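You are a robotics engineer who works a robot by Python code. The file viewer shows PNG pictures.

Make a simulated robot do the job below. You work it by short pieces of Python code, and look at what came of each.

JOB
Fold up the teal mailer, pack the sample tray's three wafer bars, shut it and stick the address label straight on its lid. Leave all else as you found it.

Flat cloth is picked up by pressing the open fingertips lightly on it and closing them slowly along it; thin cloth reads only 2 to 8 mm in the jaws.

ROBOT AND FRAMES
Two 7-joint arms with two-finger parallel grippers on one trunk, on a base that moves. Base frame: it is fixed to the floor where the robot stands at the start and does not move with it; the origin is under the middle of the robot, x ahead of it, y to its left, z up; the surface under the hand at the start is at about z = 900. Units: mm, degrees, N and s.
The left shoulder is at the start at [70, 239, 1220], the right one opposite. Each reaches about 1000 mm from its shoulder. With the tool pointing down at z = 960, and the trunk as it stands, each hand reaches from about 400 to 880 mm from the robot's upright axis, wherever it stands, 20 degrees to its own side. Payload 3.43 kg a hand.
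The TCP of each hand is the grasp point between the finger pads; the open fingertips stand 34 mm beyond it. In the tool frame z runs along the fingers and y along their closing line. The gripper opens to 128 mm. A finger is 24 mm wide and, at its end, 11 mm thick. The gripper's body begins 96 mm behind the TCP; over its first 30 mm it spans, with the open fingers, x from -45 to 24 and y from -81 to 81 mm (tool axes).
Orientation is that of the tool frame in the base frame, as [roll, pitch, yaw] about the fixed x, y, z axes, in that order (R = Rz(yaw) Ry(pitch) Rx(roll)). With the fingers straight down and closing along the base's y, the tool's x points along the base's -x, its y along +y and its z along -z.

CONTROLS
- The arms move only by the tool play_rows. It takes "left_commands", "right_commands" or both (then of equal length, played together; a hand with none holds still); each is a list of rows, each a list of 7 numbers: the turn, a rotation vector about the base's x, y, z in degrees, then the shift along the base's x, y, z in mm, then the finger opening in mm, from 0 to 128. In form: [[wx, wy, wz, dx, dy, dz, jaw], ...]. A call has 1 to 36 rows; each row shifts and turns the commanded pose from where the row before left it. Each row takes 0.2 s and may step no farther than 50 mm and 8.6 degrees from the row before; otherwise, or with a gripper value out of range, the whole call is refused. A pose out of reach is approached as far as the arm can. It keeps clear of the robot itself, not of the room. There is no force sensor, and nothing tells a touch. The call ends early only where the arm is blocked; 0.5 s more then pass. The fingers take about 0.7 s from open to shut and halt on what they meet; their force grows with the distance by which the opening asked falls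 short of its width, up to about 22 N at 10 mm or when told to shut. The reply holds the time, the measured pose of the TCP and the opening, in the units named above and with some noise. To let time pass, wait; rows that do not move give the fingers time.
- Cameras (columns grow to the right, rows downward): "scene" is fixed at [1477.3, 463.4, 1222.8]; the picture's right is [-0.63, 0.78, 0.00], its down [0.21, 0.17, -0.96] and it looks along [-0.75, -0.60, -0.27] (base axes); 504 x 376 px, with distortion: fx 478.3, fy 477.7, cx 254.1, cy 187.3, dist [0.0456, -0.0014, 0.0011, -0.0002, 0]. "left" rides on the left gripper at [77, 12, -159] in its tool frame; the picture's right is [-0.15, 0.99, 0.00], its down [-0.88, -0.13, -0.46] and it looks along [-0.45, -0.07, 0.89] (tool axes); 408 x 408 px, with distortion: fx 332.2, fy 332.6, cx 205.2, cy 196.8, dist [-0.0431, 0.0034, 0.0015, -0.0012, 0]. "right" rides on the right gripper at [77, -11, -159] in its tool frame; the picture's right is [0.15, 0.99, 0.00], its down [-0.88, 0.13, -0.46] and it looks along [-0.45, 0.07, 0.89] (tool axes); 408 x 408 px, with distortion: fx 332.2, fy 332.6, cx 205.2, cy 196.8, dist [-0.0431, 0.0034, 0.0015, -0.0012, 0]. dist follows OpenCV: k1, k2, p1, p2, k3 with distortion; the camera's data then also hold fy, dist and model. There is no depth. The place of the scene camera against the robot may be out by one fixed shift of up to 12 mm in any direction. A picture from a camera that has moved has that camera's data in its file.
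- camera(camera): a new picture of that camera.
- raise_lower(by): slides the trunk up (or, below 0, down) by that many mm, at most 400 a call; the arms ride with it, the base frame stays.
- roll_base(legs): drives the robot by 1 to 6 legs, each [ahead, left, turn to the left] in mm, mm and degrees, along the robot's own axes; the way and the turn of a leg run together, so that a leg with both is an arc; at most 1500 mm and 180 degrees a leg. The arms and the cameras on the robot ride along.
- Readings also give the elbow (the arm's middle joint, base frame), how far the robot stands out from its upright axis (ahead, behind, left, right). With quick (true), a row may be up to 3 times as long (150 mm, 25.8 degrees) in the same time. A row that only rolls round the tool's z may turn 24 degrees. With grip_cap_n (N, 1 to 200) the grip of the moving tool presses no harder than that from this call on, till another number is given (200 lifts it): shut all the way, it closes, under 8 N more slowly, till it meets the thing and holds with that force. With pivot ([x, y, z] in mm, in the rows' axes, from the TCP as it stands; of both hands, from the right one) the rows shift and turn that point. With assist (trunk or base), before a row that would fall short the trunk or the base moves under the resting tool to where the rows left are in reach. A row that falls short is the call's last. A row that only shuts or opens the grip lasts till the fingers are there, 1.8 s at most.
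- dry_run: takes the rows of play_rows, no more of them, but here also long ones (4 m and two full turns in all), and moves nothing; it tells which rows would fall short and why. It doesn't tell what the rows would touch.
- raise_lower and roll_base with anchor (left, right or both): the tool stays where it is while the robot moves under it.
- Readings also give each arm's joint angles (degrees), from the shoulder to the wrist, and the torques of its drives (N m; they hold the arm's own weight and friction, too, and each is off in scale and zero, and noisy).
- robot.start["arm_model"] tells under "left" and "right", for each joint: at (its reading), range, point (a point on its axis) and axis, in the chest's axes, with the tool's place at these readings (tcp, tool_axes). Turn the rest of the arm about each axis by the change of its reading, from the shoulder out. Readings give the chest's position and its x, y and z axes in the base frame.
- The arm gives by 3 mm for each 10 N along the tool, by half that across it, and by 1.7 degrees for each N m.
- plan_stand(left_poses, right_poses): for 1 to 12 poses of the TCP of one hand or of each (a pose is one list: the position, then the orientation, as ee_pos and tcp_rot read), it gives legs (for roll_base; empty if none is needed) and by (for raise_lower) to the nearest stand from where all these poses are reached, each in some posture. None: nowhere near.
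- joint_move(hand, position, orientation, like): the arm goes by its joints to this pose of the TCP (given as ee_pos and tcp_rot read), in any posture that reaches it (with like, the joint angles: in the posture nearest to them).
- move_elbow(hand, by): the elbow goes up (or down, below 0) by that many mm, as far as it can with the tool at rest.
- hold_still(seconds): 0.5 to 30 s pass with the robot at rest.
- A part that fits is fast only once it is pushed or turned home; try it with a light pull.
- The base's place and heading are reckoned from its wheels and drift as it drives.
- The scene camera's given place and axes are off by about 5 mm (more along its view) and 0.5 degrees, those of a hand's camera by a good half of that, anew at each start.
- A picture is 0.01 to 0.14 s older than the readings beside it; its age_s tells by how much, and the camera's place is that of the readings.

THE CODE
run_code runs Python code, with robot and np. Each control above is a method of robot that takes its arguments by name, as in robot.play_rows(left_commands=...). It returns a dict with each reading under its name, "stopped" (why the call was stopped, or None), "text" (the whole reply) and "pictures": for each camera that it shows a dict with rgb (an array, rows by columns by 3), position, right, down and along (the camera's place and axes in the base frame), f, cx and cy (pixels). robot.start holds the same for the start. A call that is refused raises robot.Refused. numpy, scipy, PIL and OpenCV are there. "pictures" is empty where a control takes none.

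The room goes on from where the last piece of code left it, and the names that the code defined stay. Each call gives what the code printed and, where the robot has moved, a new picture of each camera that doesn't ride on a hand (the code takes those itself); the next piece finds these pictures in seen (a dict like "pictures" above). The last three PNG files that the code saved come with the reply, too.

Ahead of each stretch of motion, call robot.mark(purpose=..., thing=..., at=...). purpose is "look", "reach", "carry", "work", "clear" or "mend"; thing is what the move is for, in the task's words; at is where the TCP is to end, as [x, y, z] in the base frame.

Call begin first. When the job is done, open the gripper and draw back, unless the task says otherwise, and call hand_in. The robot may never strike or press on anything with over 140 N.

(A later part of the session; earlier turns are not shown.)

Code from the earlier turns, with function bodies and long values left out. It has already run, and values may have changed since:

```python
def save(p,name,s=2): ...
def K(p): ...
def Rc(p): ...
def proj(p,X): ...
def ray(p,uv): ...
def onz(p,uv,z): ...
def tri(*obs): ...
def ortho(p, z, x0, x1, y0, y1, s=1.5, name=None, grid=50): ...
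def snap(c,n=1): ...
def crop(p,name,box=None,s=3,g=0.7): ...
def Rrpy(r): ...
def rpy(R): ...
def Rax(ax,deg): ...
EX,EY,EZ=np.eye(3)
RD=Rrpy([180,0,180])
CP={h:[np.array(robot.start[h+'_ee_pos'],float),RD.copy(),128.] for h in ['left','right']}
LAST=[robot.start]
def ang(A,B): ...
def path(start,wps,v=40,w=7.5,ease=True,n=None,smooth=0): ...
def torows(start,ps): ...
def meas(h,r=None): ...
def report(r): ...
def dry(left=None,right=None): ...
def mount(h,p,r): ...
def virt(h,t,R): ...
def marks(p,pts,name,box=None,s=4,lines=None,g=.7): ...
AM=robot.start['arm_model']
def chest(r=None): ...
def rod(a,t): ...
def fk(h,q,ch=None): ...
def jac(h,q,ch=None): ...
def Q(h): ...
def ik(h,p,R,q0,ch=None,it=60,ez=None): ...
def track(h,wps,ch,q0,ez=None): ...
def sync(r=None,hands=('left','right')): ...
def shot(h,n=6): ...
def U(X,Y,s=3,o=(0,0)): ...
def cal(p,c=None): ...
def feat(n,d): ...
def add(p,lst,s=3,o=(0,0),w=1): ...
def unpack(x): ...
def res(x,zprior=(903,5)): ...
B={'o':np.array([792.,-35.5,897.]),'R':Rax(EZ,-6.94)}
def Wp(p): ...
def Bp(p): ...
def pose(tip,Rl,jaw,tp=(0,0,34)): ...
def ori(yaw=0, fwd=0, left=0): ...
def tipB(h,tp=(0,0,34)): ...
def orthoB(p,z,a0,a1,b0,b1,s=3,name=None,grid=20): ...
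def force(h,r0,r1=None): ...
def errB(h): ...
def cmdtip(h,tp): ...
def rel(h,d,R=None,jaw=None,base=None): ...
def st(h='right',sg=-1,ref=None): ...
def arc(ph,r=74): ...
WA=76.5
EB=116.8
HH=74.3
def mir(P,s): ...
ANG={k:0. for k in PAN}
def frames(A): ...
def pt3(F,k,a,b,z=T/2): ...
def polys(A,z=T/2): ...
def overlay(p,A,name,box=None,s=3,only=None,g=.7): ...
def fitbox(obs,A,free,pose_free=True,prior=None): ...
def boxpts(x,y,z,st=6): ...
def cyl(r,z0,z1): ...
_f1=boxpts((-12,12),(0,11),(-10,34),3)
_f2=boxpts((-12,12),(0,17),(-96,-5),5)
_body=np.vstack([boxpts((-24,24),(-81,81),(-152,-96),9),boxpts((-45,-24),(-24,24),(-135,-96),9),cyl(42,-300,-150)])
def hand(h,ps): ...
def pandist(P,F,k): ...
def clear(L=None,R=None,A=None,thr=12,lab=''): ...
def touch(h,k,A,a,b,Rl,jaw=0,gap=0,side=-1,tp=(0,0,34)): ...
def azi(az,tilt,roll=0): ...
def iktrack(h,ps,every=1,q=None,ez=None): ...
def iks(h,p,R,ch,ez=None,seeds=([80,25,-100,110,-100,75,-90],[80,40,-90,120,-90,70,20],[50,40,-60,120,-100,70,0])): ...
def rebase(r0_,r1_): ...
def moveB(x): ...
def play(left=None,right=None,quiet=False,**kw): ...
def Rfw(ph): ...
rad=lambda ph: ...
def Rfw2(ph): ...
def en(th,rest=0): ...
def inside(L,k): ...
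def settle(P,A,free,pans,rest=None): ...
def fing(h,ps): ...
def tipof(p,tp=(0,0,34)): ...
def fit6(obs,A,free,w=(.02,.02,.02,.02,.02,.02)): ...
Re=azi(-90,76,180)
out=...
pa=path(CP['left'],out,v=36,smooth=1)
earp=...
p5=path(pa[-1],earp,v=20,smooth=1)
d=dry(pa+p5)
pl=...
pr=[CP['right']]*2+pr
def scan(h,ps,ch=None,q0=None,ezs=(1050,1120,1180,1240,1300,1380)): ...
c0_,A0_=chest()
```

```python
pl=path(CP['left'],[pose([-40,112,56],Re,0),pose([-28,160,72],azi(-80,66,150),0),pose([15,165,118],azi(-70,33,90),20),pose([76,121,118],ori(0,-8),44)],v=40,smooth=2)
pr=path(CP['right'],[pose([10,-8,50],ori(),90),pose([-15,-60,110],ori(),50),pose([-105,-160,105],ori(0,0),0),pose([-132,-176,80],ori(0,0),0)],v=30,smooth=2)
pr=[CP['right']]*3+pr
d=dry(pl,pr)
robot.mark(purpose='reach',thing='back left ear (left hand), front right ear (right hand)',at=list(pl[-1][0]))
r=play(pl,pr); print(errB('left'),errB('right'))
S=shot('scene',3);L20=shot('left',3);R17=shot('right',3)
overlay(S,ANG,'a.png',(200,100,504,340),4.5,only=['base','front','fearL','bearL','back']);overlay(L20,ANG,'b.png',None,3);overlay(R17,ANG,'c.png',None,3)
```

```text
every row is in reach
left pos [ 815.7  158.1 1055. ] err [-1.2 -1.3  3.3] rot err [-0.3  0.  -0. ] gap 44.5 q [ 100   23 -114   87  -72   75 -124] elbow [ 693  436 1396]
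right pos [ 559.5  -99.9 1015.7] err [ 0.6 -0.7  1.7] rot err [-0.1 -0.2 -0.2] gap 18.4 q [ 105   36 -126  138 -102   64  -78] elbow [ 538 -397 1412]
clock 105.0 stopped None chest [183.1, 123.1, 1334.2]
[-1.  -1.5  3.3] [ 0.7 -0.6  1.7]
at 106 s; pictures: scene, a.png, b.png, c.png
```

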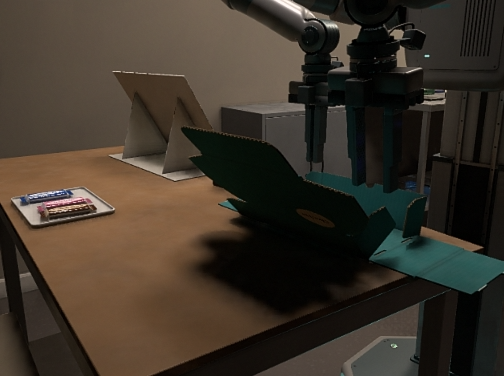

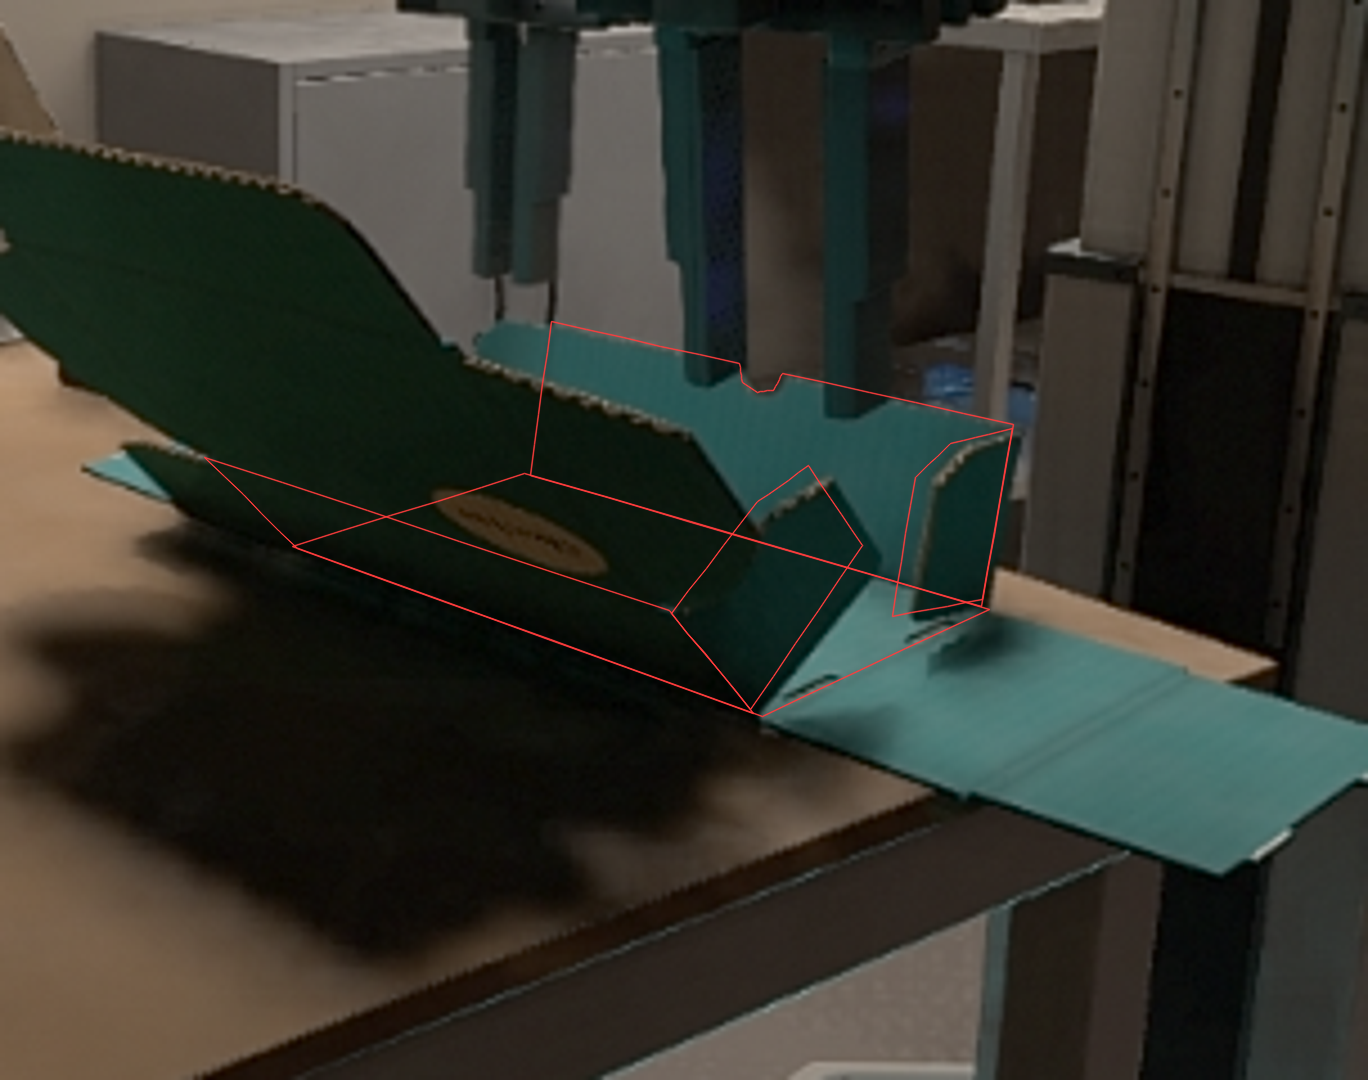

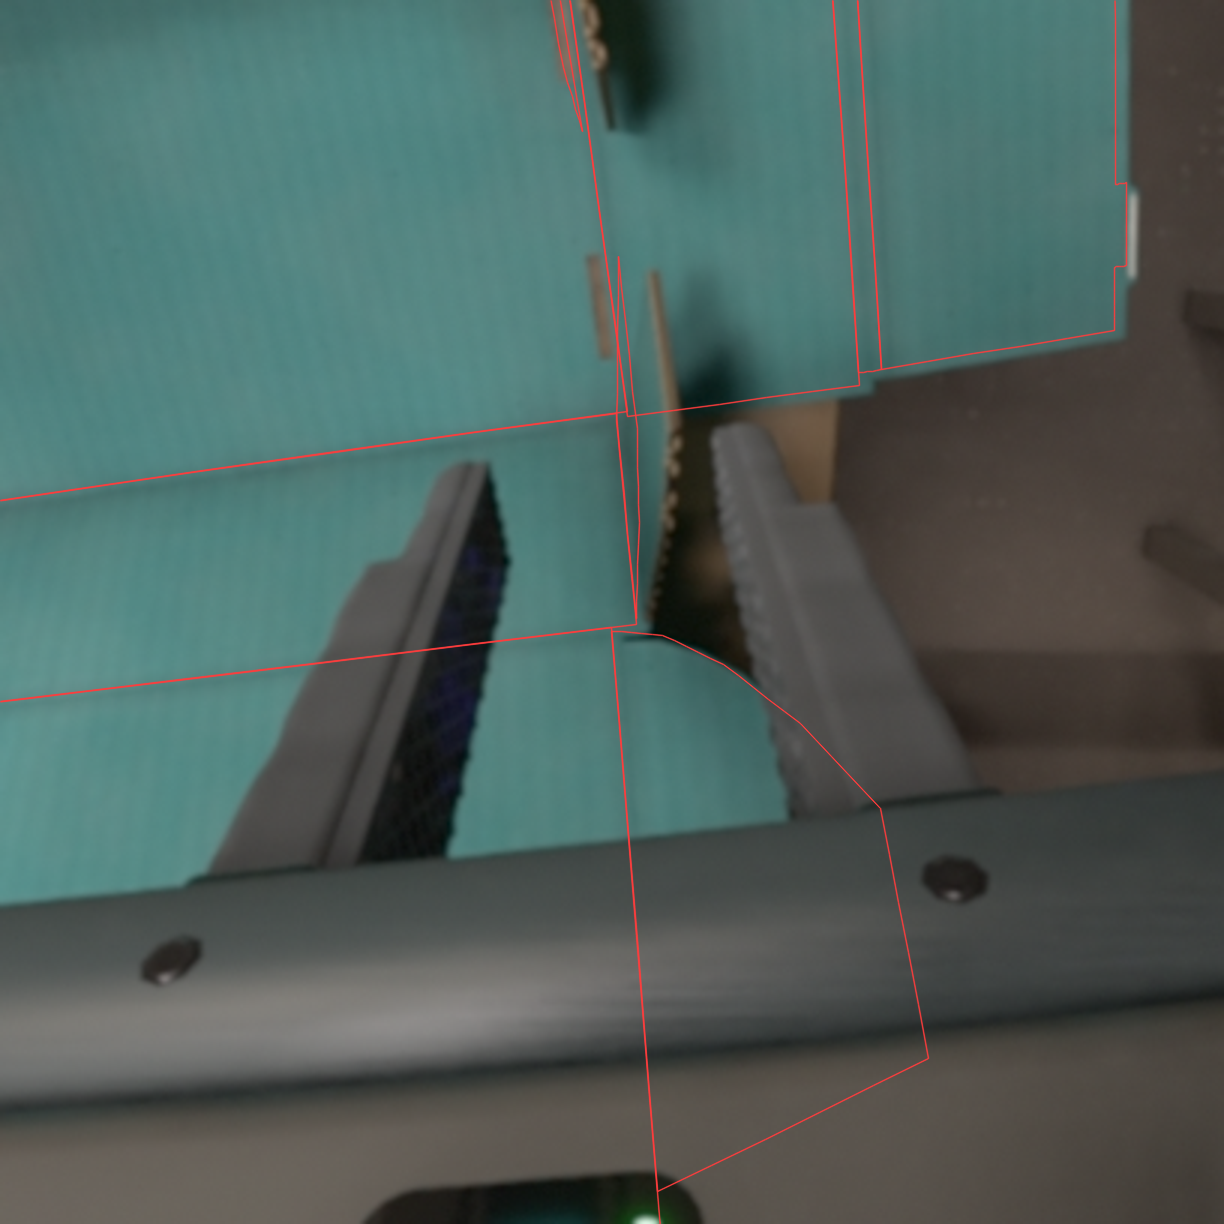

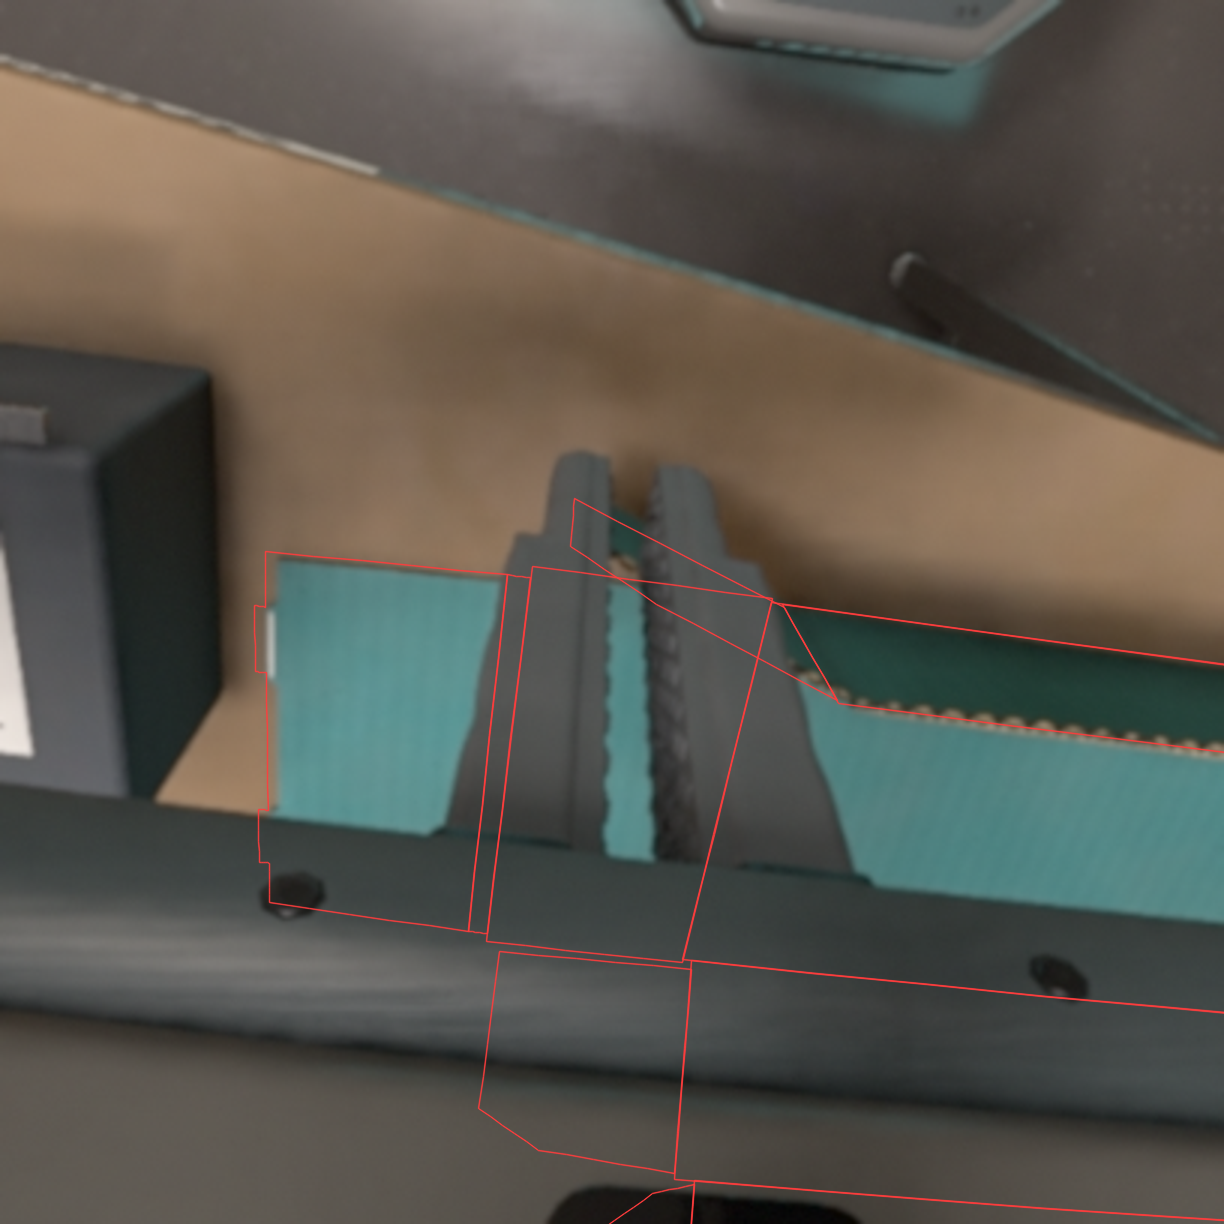

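```python
o=(200,100);s=4.5
ob=[(L20,'base',24.7,114.2,U(593,255)),(L20,'base',56,114.2,U(606,358)),(L20,'outL',78,194.5,U(873,393)),(L20,'inL',71,274.5,U(1126,339)),(L20,'bearL',82,189,U(653,270)),(L20,'bearL',134,189,U(677,427)),(L20,'bearL',149,EB,U(650,630)),(L20,'fearL',-82,189,U(612,129)),(L20,'fearL',-134,189,U(599,68)),
(R17,'inR',-71,-274.5,U(279,560)),(R17,'front',-WA-HH,-EB,U(846,699)),(R17,'inR',-52,-276.5,U(271,611)),(R17,'inR',-28,-276.5,U(272,676)),
(S,'inL',71,274.5,U(1220,872,s,o)),(S,'bearL',134,189,U(831,479,s,o)),(S,'bearL',82,189,U(880,557,s,o)),(S,'fearL',-134,189,U(934,487,s,o)),(S,'wingL',270,174,U(691,434,s,o)),(S,'inR',71,-274.5,U(82,467,s,o))]
fr=['back','lid','bearL','fearL','front']
x=fit6(ob,ANG,fr,w=(.02,.02,10,10,10,.02));ANG.update(zip(fr,x[6:]));moveB([x[0],x[1],x[5]])
sync()
def about(ps,pt,ax,deg):
    Rw=B['R']@Rax(ax,deg)@B['R'].T; c=Wp(pt); return [c+Rw@(ps[0]-c),Rw@ps[1],ps[2]]
BW=86.5
fin=pose([42,118,35],ori(0,32),0)
g0=about(fin,[WA,0,1.2],[0,-1,0],ANG['back']-BW); print(tipof(g0),rpy(B['R'].T@g0[1]))
gopen=[g0[0]+B['R']@[0,2,0],g0[1],30]
pa=path(CP['left'],[gopen],v=25)
for p in pa: clear(p,None,thr=8,lab=tipof(p))
pb=[about(g0,[WA,0,1.2],[0,-1,0],t) for t in np.array([.07,.2,.36,.52,.68,.83,.95,1])*(BW-ANG['back'])]
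clear(pb[-1],CP['right'],{**ANG,'back':BW,'bearL':89},thr=20);dry(pa+[g0]+pb)
```

```text
shift [ 2.6  3.4 -0. ] rpy [ 0.1 -0.1 -0.1] {'back': 46.0, 'lid': -0.9, 'bearL': 78.3, 'fearL': 84.0, 'front': 79.7} res [ 0.9 -0.4  1.4 -0.4 -0.9 -0.  -0.6 -0.2  0.8 -1.6 -0.1  1.2 -0.9 -2.   0.   1.1  0.  -1.2 -0.7 -0.5  1.8  2.4 -0.2  0.6 -0.4  0.7 -0.9  0.7 -0.8 -1.  -0.2 -0.6  0.
 -1.8 -2.  -1.3  0.1  0.3]
B [720.8  56.  900. ] -9.41
[ 72.2 118.   49.3] [180.   -8.5 180. ]
[ 72.2 116.7 109.3] 
[ 72.2 118.   85.3] l.f+-bearL:4
[ 72.2 119.3  61.3] l.f+-bearL:3
[ 72.2 120.   49.3] l.f+-bearL:2
 l.f+-fearL:18 l.f+-bearL:0 l.f--fearL:19 l.f--bearL:0 hands:144
every row is in reach
at 106 s; pictures: scene
```

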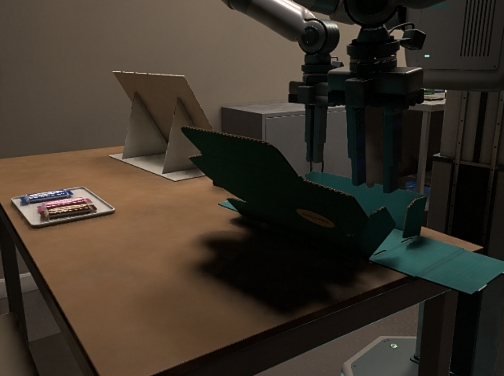

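```python
fin=pose([42,117.2,35],ori(0,32),0)
g0=about(fin,[WA,0,1.2],[0,-1,0],ANG['back']-BW)
pa=path(CP['left'],[[g0[0]+B['R']@[0,5,30],g0[1],40],[g0[0]+B['R']@[0,4,0],g0[1],36]],v=25)
pa+=[[g0[0]+B['R']@[0,1.5,0],g0[1],14],g0,g0]
pb=[about(g0,[WA,0,1.2],[0,-1,0],t) for t in np.array([.07,.2,.36,.52,.68,.83,.95,1])*(BW-ANG['back'])]
robot.mark(purpose='reach',thing='back left ear',at=list(g0[0]))
r=play(left=pa,right=[CP['right']],grip_cap_n=200); print(errB('left'))
robot.mark(purpose='work',thing='back wall: stand it up by its ear',at=list(fin[0]))
r=play(left=pb); print(errB('left'))
ANG.update(back=BW,bearL=90)
S=shot('scene',3);L21=shot('left',3);R18=shot('right',3)
overlay(S,ANG,'a.png',(200,50,504,340),4,only=['base','front','fearL','bearL','back','lid','tuck']);overlay(L21,ANG,'b.png',None,3);overlay(R18,ANG,'c.png',None,2.5)
```

```text
left pos [817.1 161.1 983.4] err [0.9 2.1 0.5] rot err [ 0.5 -0.   0.2] gap 2.1 q [  94   21 -115   84  -76   72 -124] elbow [ 700  427 1348]
right pos [ 560.3  -99.2 1015.2] err [ 0.8  0.7 -0.5] rot err [0.1 0.3 0.2] gap 0.0 q [ 105   36 -126  137 -102   63  -78] elbow [ 536 -400 1408]
clock 107.9 stopped None chest [181.9, 124.7, 1335.2]
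[0.5 2.2 0.5]
left pos [765.3 168.5 962.9] err [ 1.7  0.8 -0.9] rot err [ 0.1 -0.7  0.3] gap 2.1 q [  93   27 -125  123 -142   70  -67] elbow [ 693  476 1339]
right pos [ 560.4  -99.3 1015.4] err [ 0.9  0.6 -0.3] rot err [0.1 0.2 0.1] gap 0.0 q [ 105   36 -126  137 -102   63  -78] elbow [ 535 -398 1411]
clock 110.0 stopped None chest [180.8, 124.5, 1335.1]
[ 1.5  1.  -0.9]
at 110 s; pictures: scene, a.png, b.png, c.png
```

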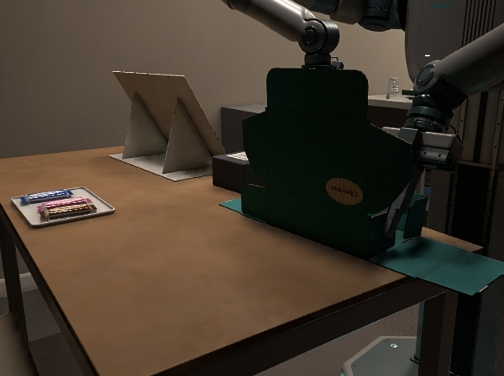

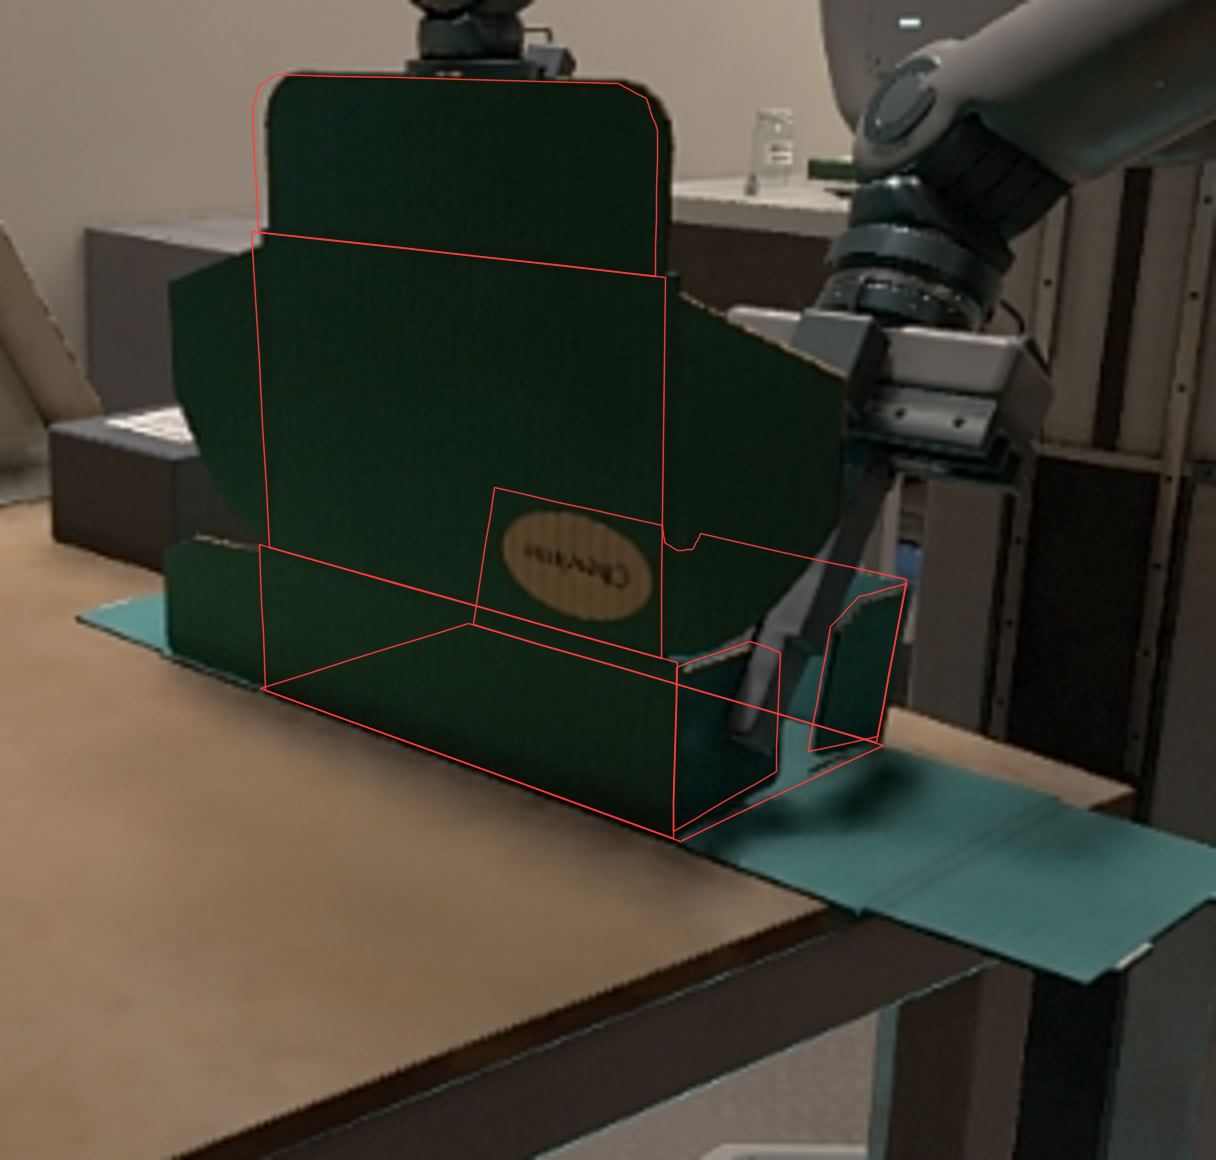

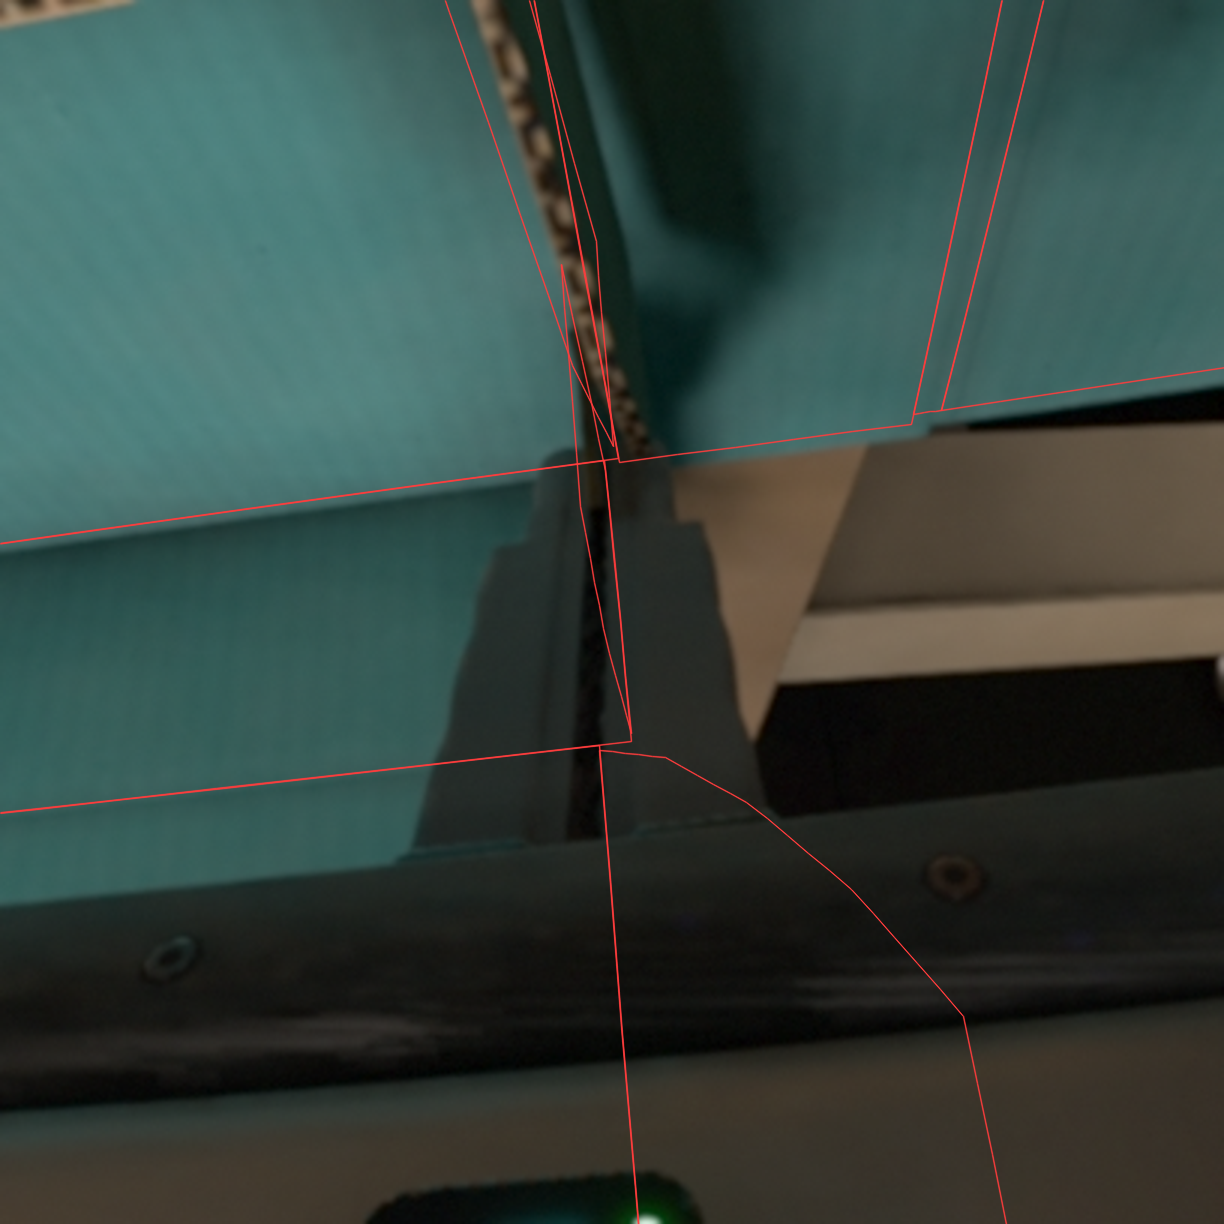

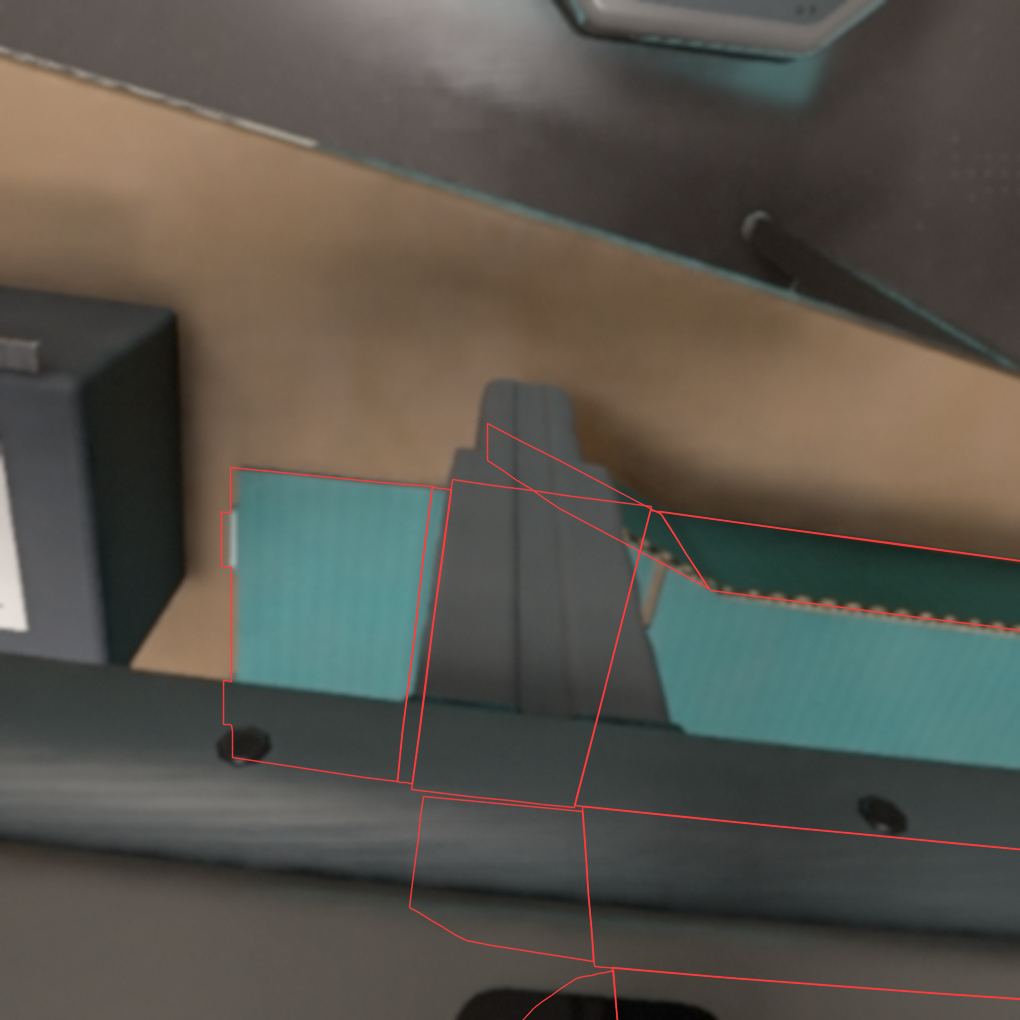

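```python
ANG.update(back=86,lid=2.5,fearR=-22)
Rv=ori(0,0)
fe=[touch('right','fearR',{'front':80,'fearR':e},-WA-38,-EB-rr,Rv) for e,rr in ((-22,48),(5,50),(35,50),(65,50),(95,52),(120,52),(142,52),(160,52))]
pf=path(CP['right'],[pose([-128,-168,48],Rv,0)]+fe,v=20,smooth=1)
for p in pf[:3]: clear(CP['left'],p,ANG,thr=10,lab=tipof(p))
for p in pf[-3:]: clear(CP['left'],p,{**ANG,'fearR':160},thr=10,lab=tipof(p))
def Rbe(e): az=np.interp(e,[0,50,110,160],[92,85,55,42]); return azi(az,np.interp(e,[0,60,160],[54,52,44]),-az*.8)
A2_={**ANG,'fearR':84}
be=[touch('right','bearR',{'back':86,'bearR':e},WA+38,-EB-rr,Rbe(e)) for e,rr in ((0,54),(25,54),(50,52),(75,52),(100,52),(122,52),(142,52),(160,52))]
tr=[pose([-35,-100,62],Rv,0),pose([-10,-160,85],azi(80,20,-64),0),pose([60,-215,62],azi(90,45,-72),0),pose([102,-200,42],Rbe(0),0)]
pt_=path(pf[-1],tr,v=36,smooth=1);pb=path(pt_[-1],be,v=20,smooth=1)
print('transfer')
for p in pt_: clear(CP['left'],p,A2_,thr=14,lab=tipof(p))
for e,p in zip((0,25,50,75,100,122,142,160),be): clear(CP['left'],p,{**A2_,'bearR':e},thr=14,lab=str(e)+str(tipof(p)))
dry(right=pf+pt_+pb);iktrack('right',pf+pt_+pb,4);
```

```text
[-131.6 -176.1   70.3] l.f+-bearL:0 l.f--bearL:0 hands:136
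[-128.5 -169.4   55.1] l.f+-bearL:0 l.f--bearL:0 r.f+-fearR:6 r.f--fearR:3 hands:128
[-122.4 -162.1   41.5] l.f+-bearL:0 l.f--bearL:0 r.f+-fearR:2 r.f--fearR:0 hands:119
[-35.7 -97.4  47. ] l.f+-bearL:0 l.f--bearL:0 hands:53
[-43.2 -82.8  45.7] l.f+-bearL:0 l.f--bearL:0 hands:38
[-50.7 -73.4  44.3] l.f+-bearL:0 l.f--bearL:0 r.f+-fearR:0 r.f--fearR:4 hands:29
transfer
[-42.5 -88.3  53.5] l.f+-bearL:0 l.f--bearL:0 hands:44
[ -33.2 -106.1   62.9] l.f+-bearL:0 l.f--bearL:0 r.f+-fearR:13 r.f--fearR:2 hands:66
[ -25.  -123.1   70.4] l.f+-bearL:0 l.f--bearL:0 r.f+-fearR:0 r.f--fearR:0 hands:96
[ -18.2 -139.3   76.6] l.f+-bearL:0 l.f--bearL:0 r.f+-fearR:7 hands:125
[  -9.4 -155.3   80.6] l.f+-bearL:0 l.f--bearL:0 hands:155
[   4.6 -170.4   79.1] l.f+-bearL:0 l.f--bearL:0 hands:189
[  22.7 -185.2   73.6] l.f+-bearL:0 l.f--bearL:0 hands:225
[  41.7 -200.    67.5] l.f+-bearL:0 l.f--bearL:0 hands:246
[  62.8 -208.4   59.8] l.f+-bearL:0 l.f--bearL:0 hands:262
[  84.7 -205.8   50.5] l.f+-bearL:0 l.f--bearL:0 r.f+-bearR:10 hands:270
[ 102. -200.   42.] l.f+-bearL:0 l.f--bearL:0 r.f+-bearR:10 hands:274
0[  95.7 -170.8   37.9] l.f+-bearL:0 l.f--bearL:0 r.f+-bearR:0 r.f--bearR:4 hands:249
25[  71.5 -172.8   39.6] l.f+-bearL:0 l.f--bearL:0 r.f+-bearR:0 r.f--bearR:6 hands:242
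50[  48.8 -161.4   41.2] l.f+-bearL:0 l.f--bearL:0 r.f+-bearR:0 r.f--bearR:8 hands:225
75[  32.  -141.3   42.4] l.f+-bearL:0 l.f--bearL:0 r.f+-bearR:0 r.f--bearR:8 hands:203
100[  26.2 -118.2   42.8] l.f+-bearL:0 l.f--bearL:0 r.f+-fearR:13 r.f+-bearR:0 r.f--bearR:8 hands:177
122[ 28.9 -99.3  42.6] l.f+-bearL:0 l.f--bearL:0 r.f+-fearR:10 r.f+-bearR:0 r.f--fearR:12 r.f--bearR:6 hands:144
142[ 38.1 -83.   42. ] l.f+-bearL:0 l.f--bearL:0 r.f+-bearR:0 r.f--bearR:3 hands:117
160[ 51.8 -71.4  41. ] l.f+-bearL:0 l.f--bearL:0 r.f+-bearR:0 r.f--back:14 r.f--bearR:0 hands:96
right hand would fall short: row 23, 24 (row 23: joint 7 at its end (1 is at the shoulder); short by 14.0 mm and 3.0 degrees; another posture of the arm reaches the last pose; with assist the robot looks for a place from which the rows are in reach)
r 0 e0 [ 103   36 -125  136 -103   64  -78] [ 540 -395 1397]
r 4 e0 [  97   35 -122  127 -104   64  -84] [ 549 -389 1360]
r 8 e0 [  95   31 -117  116  -97   66  -92] [ 569 -363 1358]
r 12 e0 [  93   24 -114  115  -97   68  -86] [ 598 -315 1344]
r 16 e0 [  93   42 -111  119  -98   59 -111] [ 518 -425 1345]
r 20 e0 [  80   56 -100  101  -66   47 -166] [ 429 -489 1284]
r 21 e20 [  53   53  -63   92  -71   63 -169] [ 404 -473 1180]
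r 22 e42 [  38   41  -33   83  -81   81 -169] [ 408 -414 1088]
r 23 e62 [  36   33  -22   76  -87   89 -169] [ 425 -371 1057]
r 24 e56 [  35   32  -21   77  -89   89 -169] [ 425 -364 1051]
r 25 e49 [  34   31  -22   79  -89   88 -169] [ 421 -362 1046]
r 26 e36 [  32   33  -22   85  -89   84 -169] [ 405 -369 1041]
r 27 e21 [  29   35  -23   91  -90   81 -169] [ 384 -381 1039]
r 28 e5 [  27   37  -24   96  -91   77 -169] [ 368 -390 1038]
r 32 e0 [  20   36  -31  121 -129   67 -143] [ 330 -376 1010]
r 35 e0 [  25   29  -38  122 -147   75 -134] [ 374 -332  997]
at 110 s; pictures: scene
```

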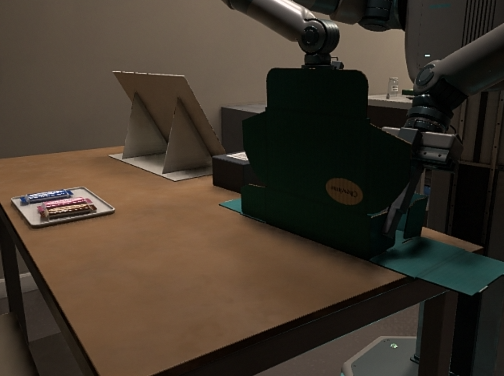

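```python
ps_=shot('scene'); pl_=shot('left'); pr_=shot('right')
crop(ps_,'s.png',s=2); crop(pl_,'l.png',s=2); crop(pr_,'r.png',s=2)
```

```text
at 110 s; pictures: s.png, l.png, r.png
```

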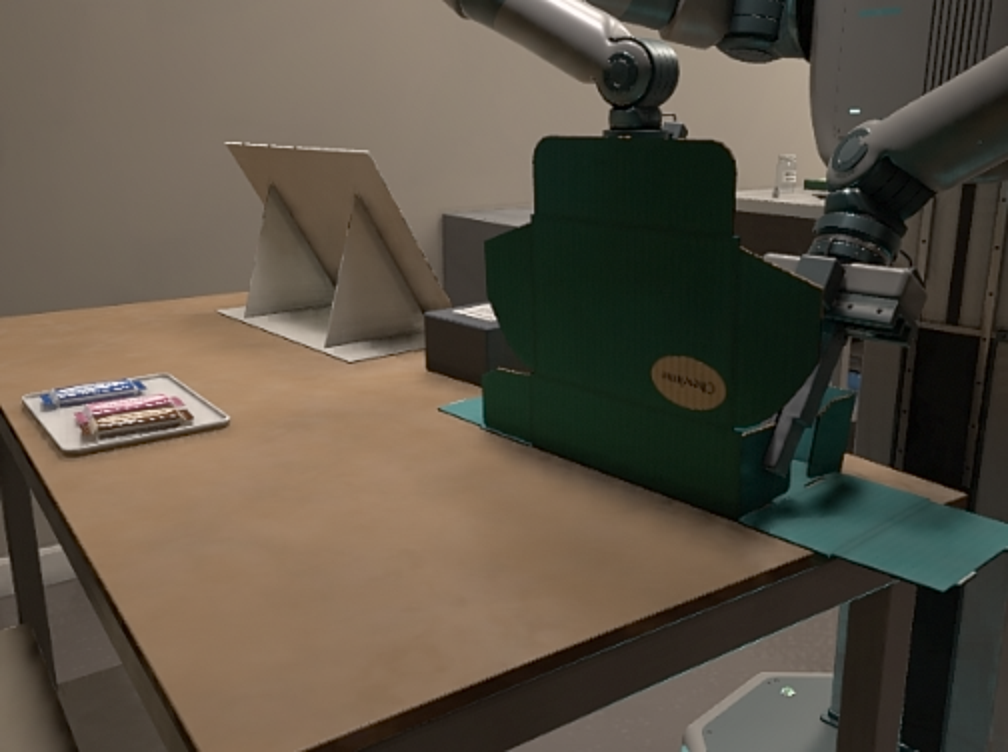

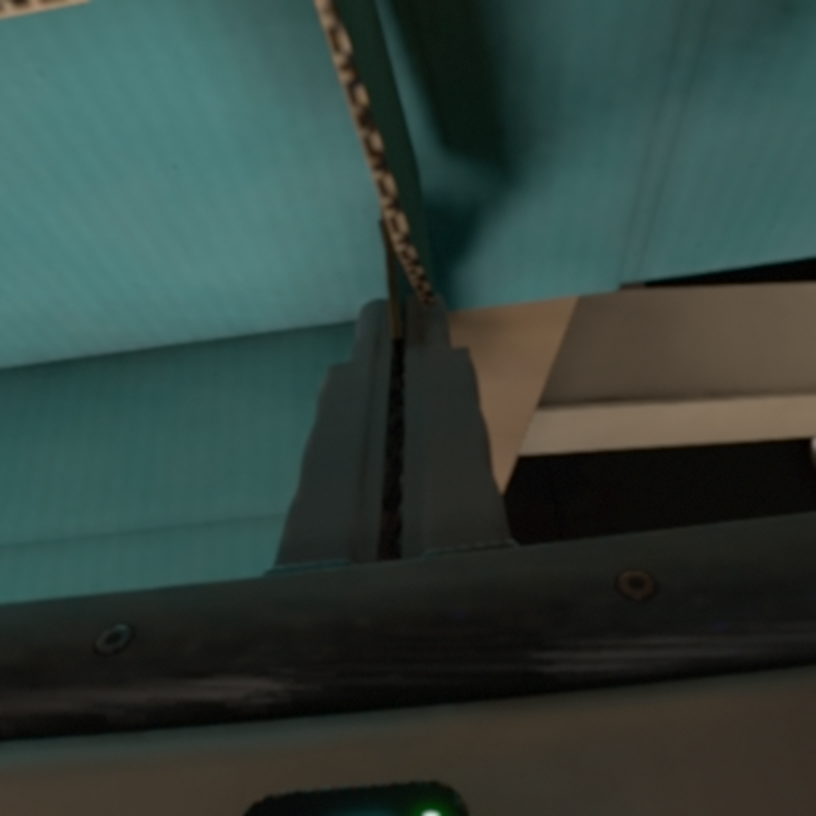

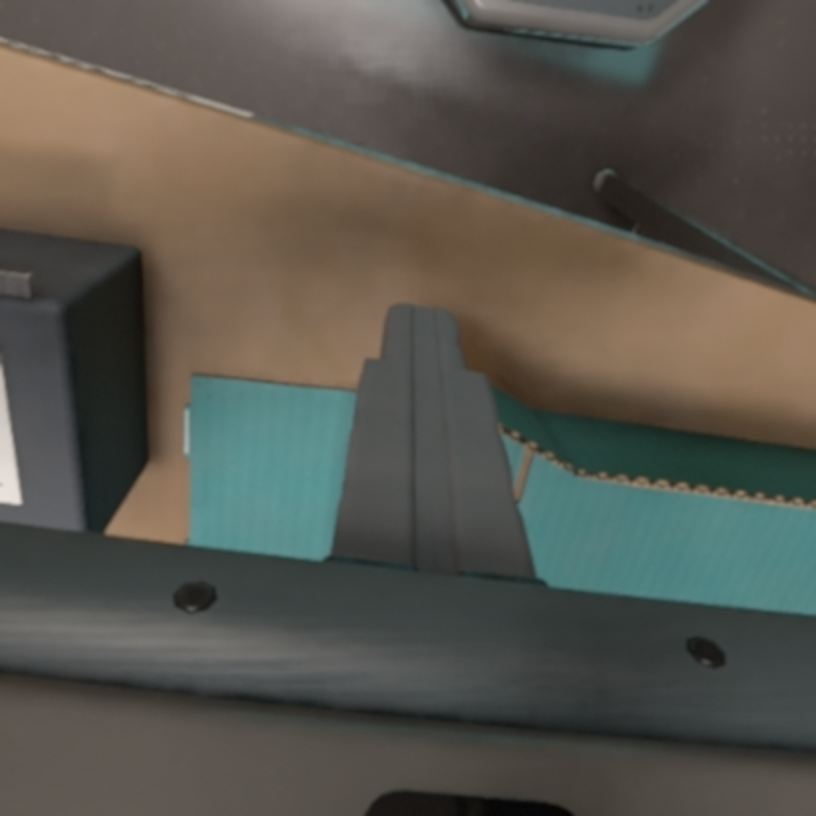

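```python
report(LAST[0])
def azof(R):
    Rl=B['R'].T@R; z=Rl[:,2]; tilt=np.degrees(np.arccos(-z[2])); az=np.degrees(np.arctan2(z[1],z[0])) if tilt>.5 else 0
    M=(Rax(EZ,az)@Rax(EY,-tilt)).T@Rl@RD.T; return np.round([az,tilt,np.degrees(np.arctan2(M[1,0],M[0,0]))])
print('cur R',tipof(CP['right']),azof(CP['right'][1]))
print('cur L',tipof(CP['left']),azof(CP['left'][1]))
for nm,ps in(('pf',pf),('pt_',pt_),('pb',pb)):
    print(nm)
    for p in ps: print(np.round(tipof(p)),azof(p[1]),p[2])
print(np.array(AM['right']['range']))
print(_f1.min(0),_f1.max(0),_f2.min(0),_f2.max(0),_body.min(0),_body.max(0))
overlay(ps_,ANG,'s.png',box=(200,40,504,310),s=3)
```

```text
left pos [765.3 168.5 962.9] err [ 1.7  0.8 -0.9] rot err [ 0.1 -0.7  0.3] gap 2.1 q [  93   27 -125  123 -142   70  -67] elbow [ 693  476 1339]
right pos [ 560.4  -99.3 1015.4] err [ 0.9  0.6 -0.3] rot err [0.1 0.2 0.1] gap 0.0 q [ 105   36 -126  137 -102   63  -78] elbow [ 535 -398 1411]
clock 110.0 stopped None chest [180.8, 124.5, 1335.1]
cur R [-133.5 -180.2   81.7] [ 0.  0. -0.]
cur L [ 42.  117.2  35. ] [ 0. 32. -0.]
pf
[-132. -176.   70.] [ 0.  0. -0.] 0.0
[-128. -169.   55.] [ 0.  0. -0.] 0.0
[-122. -162.   42.] [ 0.  0. -0.] 0.0
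[-111. -161.   36.] [ 0.  0. -0.] 0.0
[ -96. -166.   36.] [ 0.  0. -0.] 0.0
[ -78. -168.   40.] [ 0.  0. -0.] 0.0
[ -60. -162.   43.] [ 0.  0. -0.] 0.0
[ -46. -150.   45.] [ 0.  0. -0.] 0.0
[ -37. -134.   47.] [ 0.  0. -0.] 0.0
[ -33. -116.   48.] [ 0.  0. -0.] 0.0
[-36. -97.  47.] [ 0.  0. -0.] 0.0
[-43. -83.  46.] [ 0.  0. -0.] 0.0
[-51. -73.  44.] [ 0.  0. -0.] 0.0
pt_
[-42. -88.  53.] [ 0.  0. -0.] 0.0
[ -33. -106.   63.] [ 73.   2. -71.] 0.0
[ -25. -123.   70.] [ 75.   8. -69.] 0.0
[ -18. -139.   77.] [ 77.  13. -67.] 0.0
[  -9. -155.   81.] [ 79.  19. -65.] 0.0
[   5. -170.   79.] [ 83.  25. -67.] 0.0
[  23. -185.   74.] [ 86.  32. -69.] 0.0
[  42. -200.   67.] [ 88.  38. -71.] 0.0
[  63. -208.   60.] [ 90.  45. -72.] 0.0
[  85. -206.   50.] [ 91.  51. -73.] 0.0
[ 102. -200.   42.] [ 92.  54. -74.] 0.0
pb
[ 100. -189.   40.] [ 92.  54. -74.] 0.0
[  93. -177.   39.] [ 92.  54. -74.] 0.0
[  81. -172.   39.] [ 90.  53. -72.] 0.0
[  65. -168.   40.] [ 87.  53. -70.] 0.0
[  50. -160.   41.] [ 85.  52. -68.] 0.0
[  40. -149.   42.] [ 78.  51. -62.] 0.0
[  32. -136.   42.] [ 70.  50. -56.] 0.0
[  29. -122.   43.] [ 62.  49. -50.] 0.0
[  29. -106.   43.] [ 55.  48. -44.] 0.0
[ 35. -91.  42.] [ 49.  46. -39.] 0.0
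[ 44. -79.  41.] [ 44.  45. -36.] 0.0
[ 52. -71.  41.] [ 42.  44. -34.] 0.0
[[ -66.  170.]
 [ -23.  147.]
 [-147.  147.]
 [   2.  144.]
 [-164.  164.]
 [-115.  115.]
 [-172.  172.]]
[-12.   0. -10.] [12. 11. 34.] [-12.   0. -96.] [12. 17. -5.] [ -45.  -81. -300.] [ 42.  81. -96.]
at 110 s; pictures: s.png
```

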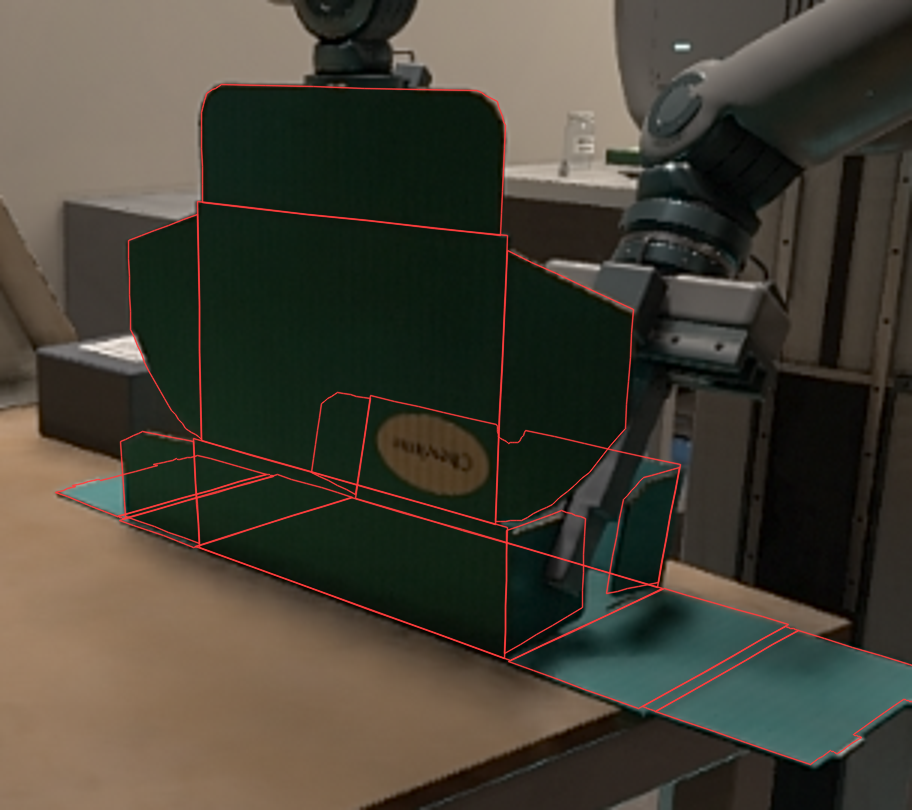

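```python
A=dict(ANG);A['fearR']=80
def mind(h,ps,A,keys,parts=('f+','f-','body','cam')):
    F=frames(A);H=hand(h,ps);P=np.vstack([H[k] for k in parts]); return min(pandist(P,F,k) for k in keys)
q0=Q('right')
for az in(0,25,45,60):
  for tilt in(35,42,48):
    for net in(0,-25,25):
        Rl=azi(az,tilt,net-az)
        tip=np.array([92,-168,42.])
        if az>=45: tip[1]=-160
        while mind('right',pose(tip,Rl,0),A,['bearR'],('f+','f-'))<5: tip[0]+=2
        ps=pose(tip,Rl,0); q,e,pts=ik('right',ps[0],ps[1],q0,None,60)
        print(az,tilt,net,tip,'wing %.0f'%mind('right',ps,A,['wingR','lid']),'e%.0f'%e,np.round(q).astype(int),np.round(pts[3]).astype(int))
```

```text
0 35 0 [ 124. -168.   42.] wing 0 e0 [  94   32 -126  114 -141   62  -74] [ 564 -371 1346]
0 35 -25 [ 126. -168.   42.] wing 0 e0 [  92   34 -121  113 -141   64  -52] [ 558 -380 1329]
0 35 25 [ 132. -168.   42.] wing 0 e0 [  97   30 -129  112 -140   59  -97] [ 571 -361 1362]
0 42 0 [ 132. -168.   42.] wing 0 e0 [  92   32 -127  115 -152   66  -67] [ 564 -371 1331]
0 42 -25 [ 134. -168.   42.] wing 0 e0 [  89   34 -121  115 -152   68  -47] [ 556 -381 1310]
0 42 25 [ 140. -168.   42.] wing 0 e0 [  95   29 -131  114 -151   63  -89] [ 574 -357 1351]
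0 48 0 [ 142. -168.   42.] wing 0 e0 [  90   32 -127  115 -161   69  -63] [ 565 -369 1316]
0 48 -25 [ 142. -168.   42.] wing 0 e3 [  83   35 -117  115 -161   72  -47] [ 546 -388 1276]
0 48 25 [ 150. -168.   42.] wing 0 e0 [  94   29 -133  114 -160   66  -84] [ 576 -353 1338]
25 35 0 [ 120. -168.   42.] wing 5 e0 [  91   42 -120  113 -141   45  -81] [ 515 -428 1325]
25 35 -25 [ 122. -168.   42.] wing 0 e0 [  88   43 -116  113 -139   47  -59] [ 509 -433 1311]
25 35 25 [ 128. -168.   42.] wing 0 e0 [  94   40 -125  112 -141   42 -103] [ 524 -419 1342]
25 42 0 [ 126. -168.   42.] wing 13 e0 [  87   45 -119  115 -154   45  -74] [ 500 -440 1303]
25 42 -25 [ 128. -168.   42.] wing 0 e0 [  83   46 -114  115 -152   47  -53] [ 493 -445 1286]
25 42 25 [ 132. -168.   42.] wing 7 e0 [  90   43 -124  114 -155   43  -95] [ 510 -432 1320]
25 48 0 [ 132. -168.   42.] wing 19 e0 [  72   49 -102  115 -161   48  -81] [ 463 -457 1236]
25 48 -25 [ 132. -168.   42.] wing 6 e0 [  72   49 -102  115 -161   48  -56] [ 463 -457 1236]
25 48 25 [ 138. -168.   42.] wing 14 e0 [  74   48 -104  114 -161   47 -104] [ 469 -454 1244]
45 35 0 [ 116. -160.   42.] wing 2 e0 [  91   45 -119  108 -124   32  -96] [ 498 -444 1324]
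45 35 -25 [ 120. -160.   42.] wing 0 e0 [  88   46 -116  108 -122   34  -74] [ 494 -446 1312]
45 35 25 [ 122. -160.   42.] wing 7 e0 [  94   43 -125  107 -124   28 -118] [ 508 -435 1342]
45 42 0 [ 118. -160.   42.] wing 13 e0 [  86   49 -117  110 -136   27  -88] [ 477 -459 1302]
45 42 -25 [ 122. -160.   42.] wing 0 e0 [  83   49 -112  109 -133   29  -69] [ 472 -461 1287]
45 42 25 [ 126. -160.   42.] wing 16 e0 [  90   47 -123  108 -138   24 -109] [ 490 -451 1320]
45 48 0 [ 122. -160.   42.] wing 21 e0 [  81   51 -112  110 -147   24  -83] [ 458 -470 1276]
45 48 -25 [ 126. -160.   42.] wing 4 e0 [  77   52 -107  109 -143   25  -64] [ 453 -471 1263]
45 48 25 [ 128. -160.   42.] wing 25 e0 [  85   50 -118  109 -152   21 -101] [ 470 -464 1293]
60 35 0 [ 110. -160.   42.] wing 0 e0 [  92   46 -121  103  -96   26 -119] [ 495 -446 1330]
60 35 -25 [ 114. -160.   42.] wing 0 e0 [  89   46 -117  102  -96   28  -96] [ 492 -449 1318]
60 35 25 [ 114. -160.   42.] wing 10 e0 [  96   44 -127  102  -93   22 -145] [ 506 -436 1350]
60 42 0 [ 112. -160.   42.] wing 2 e0 [  92   47 -125  103  -96   15 -121] [ 485 -455 1328]
60 42 -25 [ 116. -160.   42.] wing 1 e0 [  87   49 -117  102  -95   20 -100] [ 476 -461 1306]
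60 42 25 [ 118. -160.   42.] wing 21 e0 [  99   43 -136  102  -89    8 -149] [ 507 -435 1362]
60 48 0 [ 114. -160.   42.] wing 14 e0 [  98   44 -139  103  -97   -1 -118] [ 500 -442 1356]
60 48 -25 [ 116. -160.   42.] wing 15 e0 [  86   50 -119  102  -91   11 -106] [ 467 -467 1301]
60 48 25 [ 120. -160.   42.] wing 31 e0 [  98   43 -140  102 -113   -3 -126] [ 505 -437 1359]
at 110 s; pictures: none, as the robot has not moved
```

```python
R0=ori(0,0)
tips=[(-137,-176,66),(-134,-169,50),(-126,-163,39),(-111,-161,36),(-96,-166,36),(-78,-168,39),(-60,-162,42),(-46,-150,44)]
p1=[pose(t,R0,0) for t in tips]
for p in p1[:4]: clear(CP['left'],p,ANG,8)
Lroll=about(CP['left'],(76,117,0),EX,1.5)
print(tipof(Lroll))
robot.mark(purpose='work',thing='front right ear of the mailer',at=p1[-1][0].tolist())
r=play([about(CP['left'],(76,117,0),EX,.8),Lroll],p1)
ps_=shot('scene'); pl_=shot('left'); pr_=shot('right')
A=dict(ANG);A['fearR']=55
overlay(ps_,A,'s.png',box=(200,40,504,310),s=3); overlay(pr_,A,'r.png',s=2)
```

```text
l.f+-bearL:0 l.f--bearL:0 hands:137
 l.f+-bearL:0 l.f--bearL:0 hands:129
 l.f+-bearL:0 l.f--bearL:0 r.f+-fearR:6 r.f--fearR:2 hands:121
 l.f+-bearL:0 l.f--bearL:0 r.f+-fearR:0 r.f--fearR:0 hands:117
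[ 42.  116.3  35. ]
left pos [765.1 166.4 965.3] err [1.8 0.3 1.5] rot err [-0.8 -0.5  0.1] gap 2.1 q [  93   27 -125  123 -142   70  -67] elbow [ 690  471 1338]
right pos [647.3 -85.8 976.4] err [-3.6 -1.4 -1.6] rot err [-0.1  0.2  0. ] gap 0.0 q [ 100   31 -125  120  -97   60  -90] elbow [ 568 -366 1384]
clock 112.1 stopped None chest [180.7, 124.6, 1335.0]
at 112 s; pictures: scene, s.png, r.png
```

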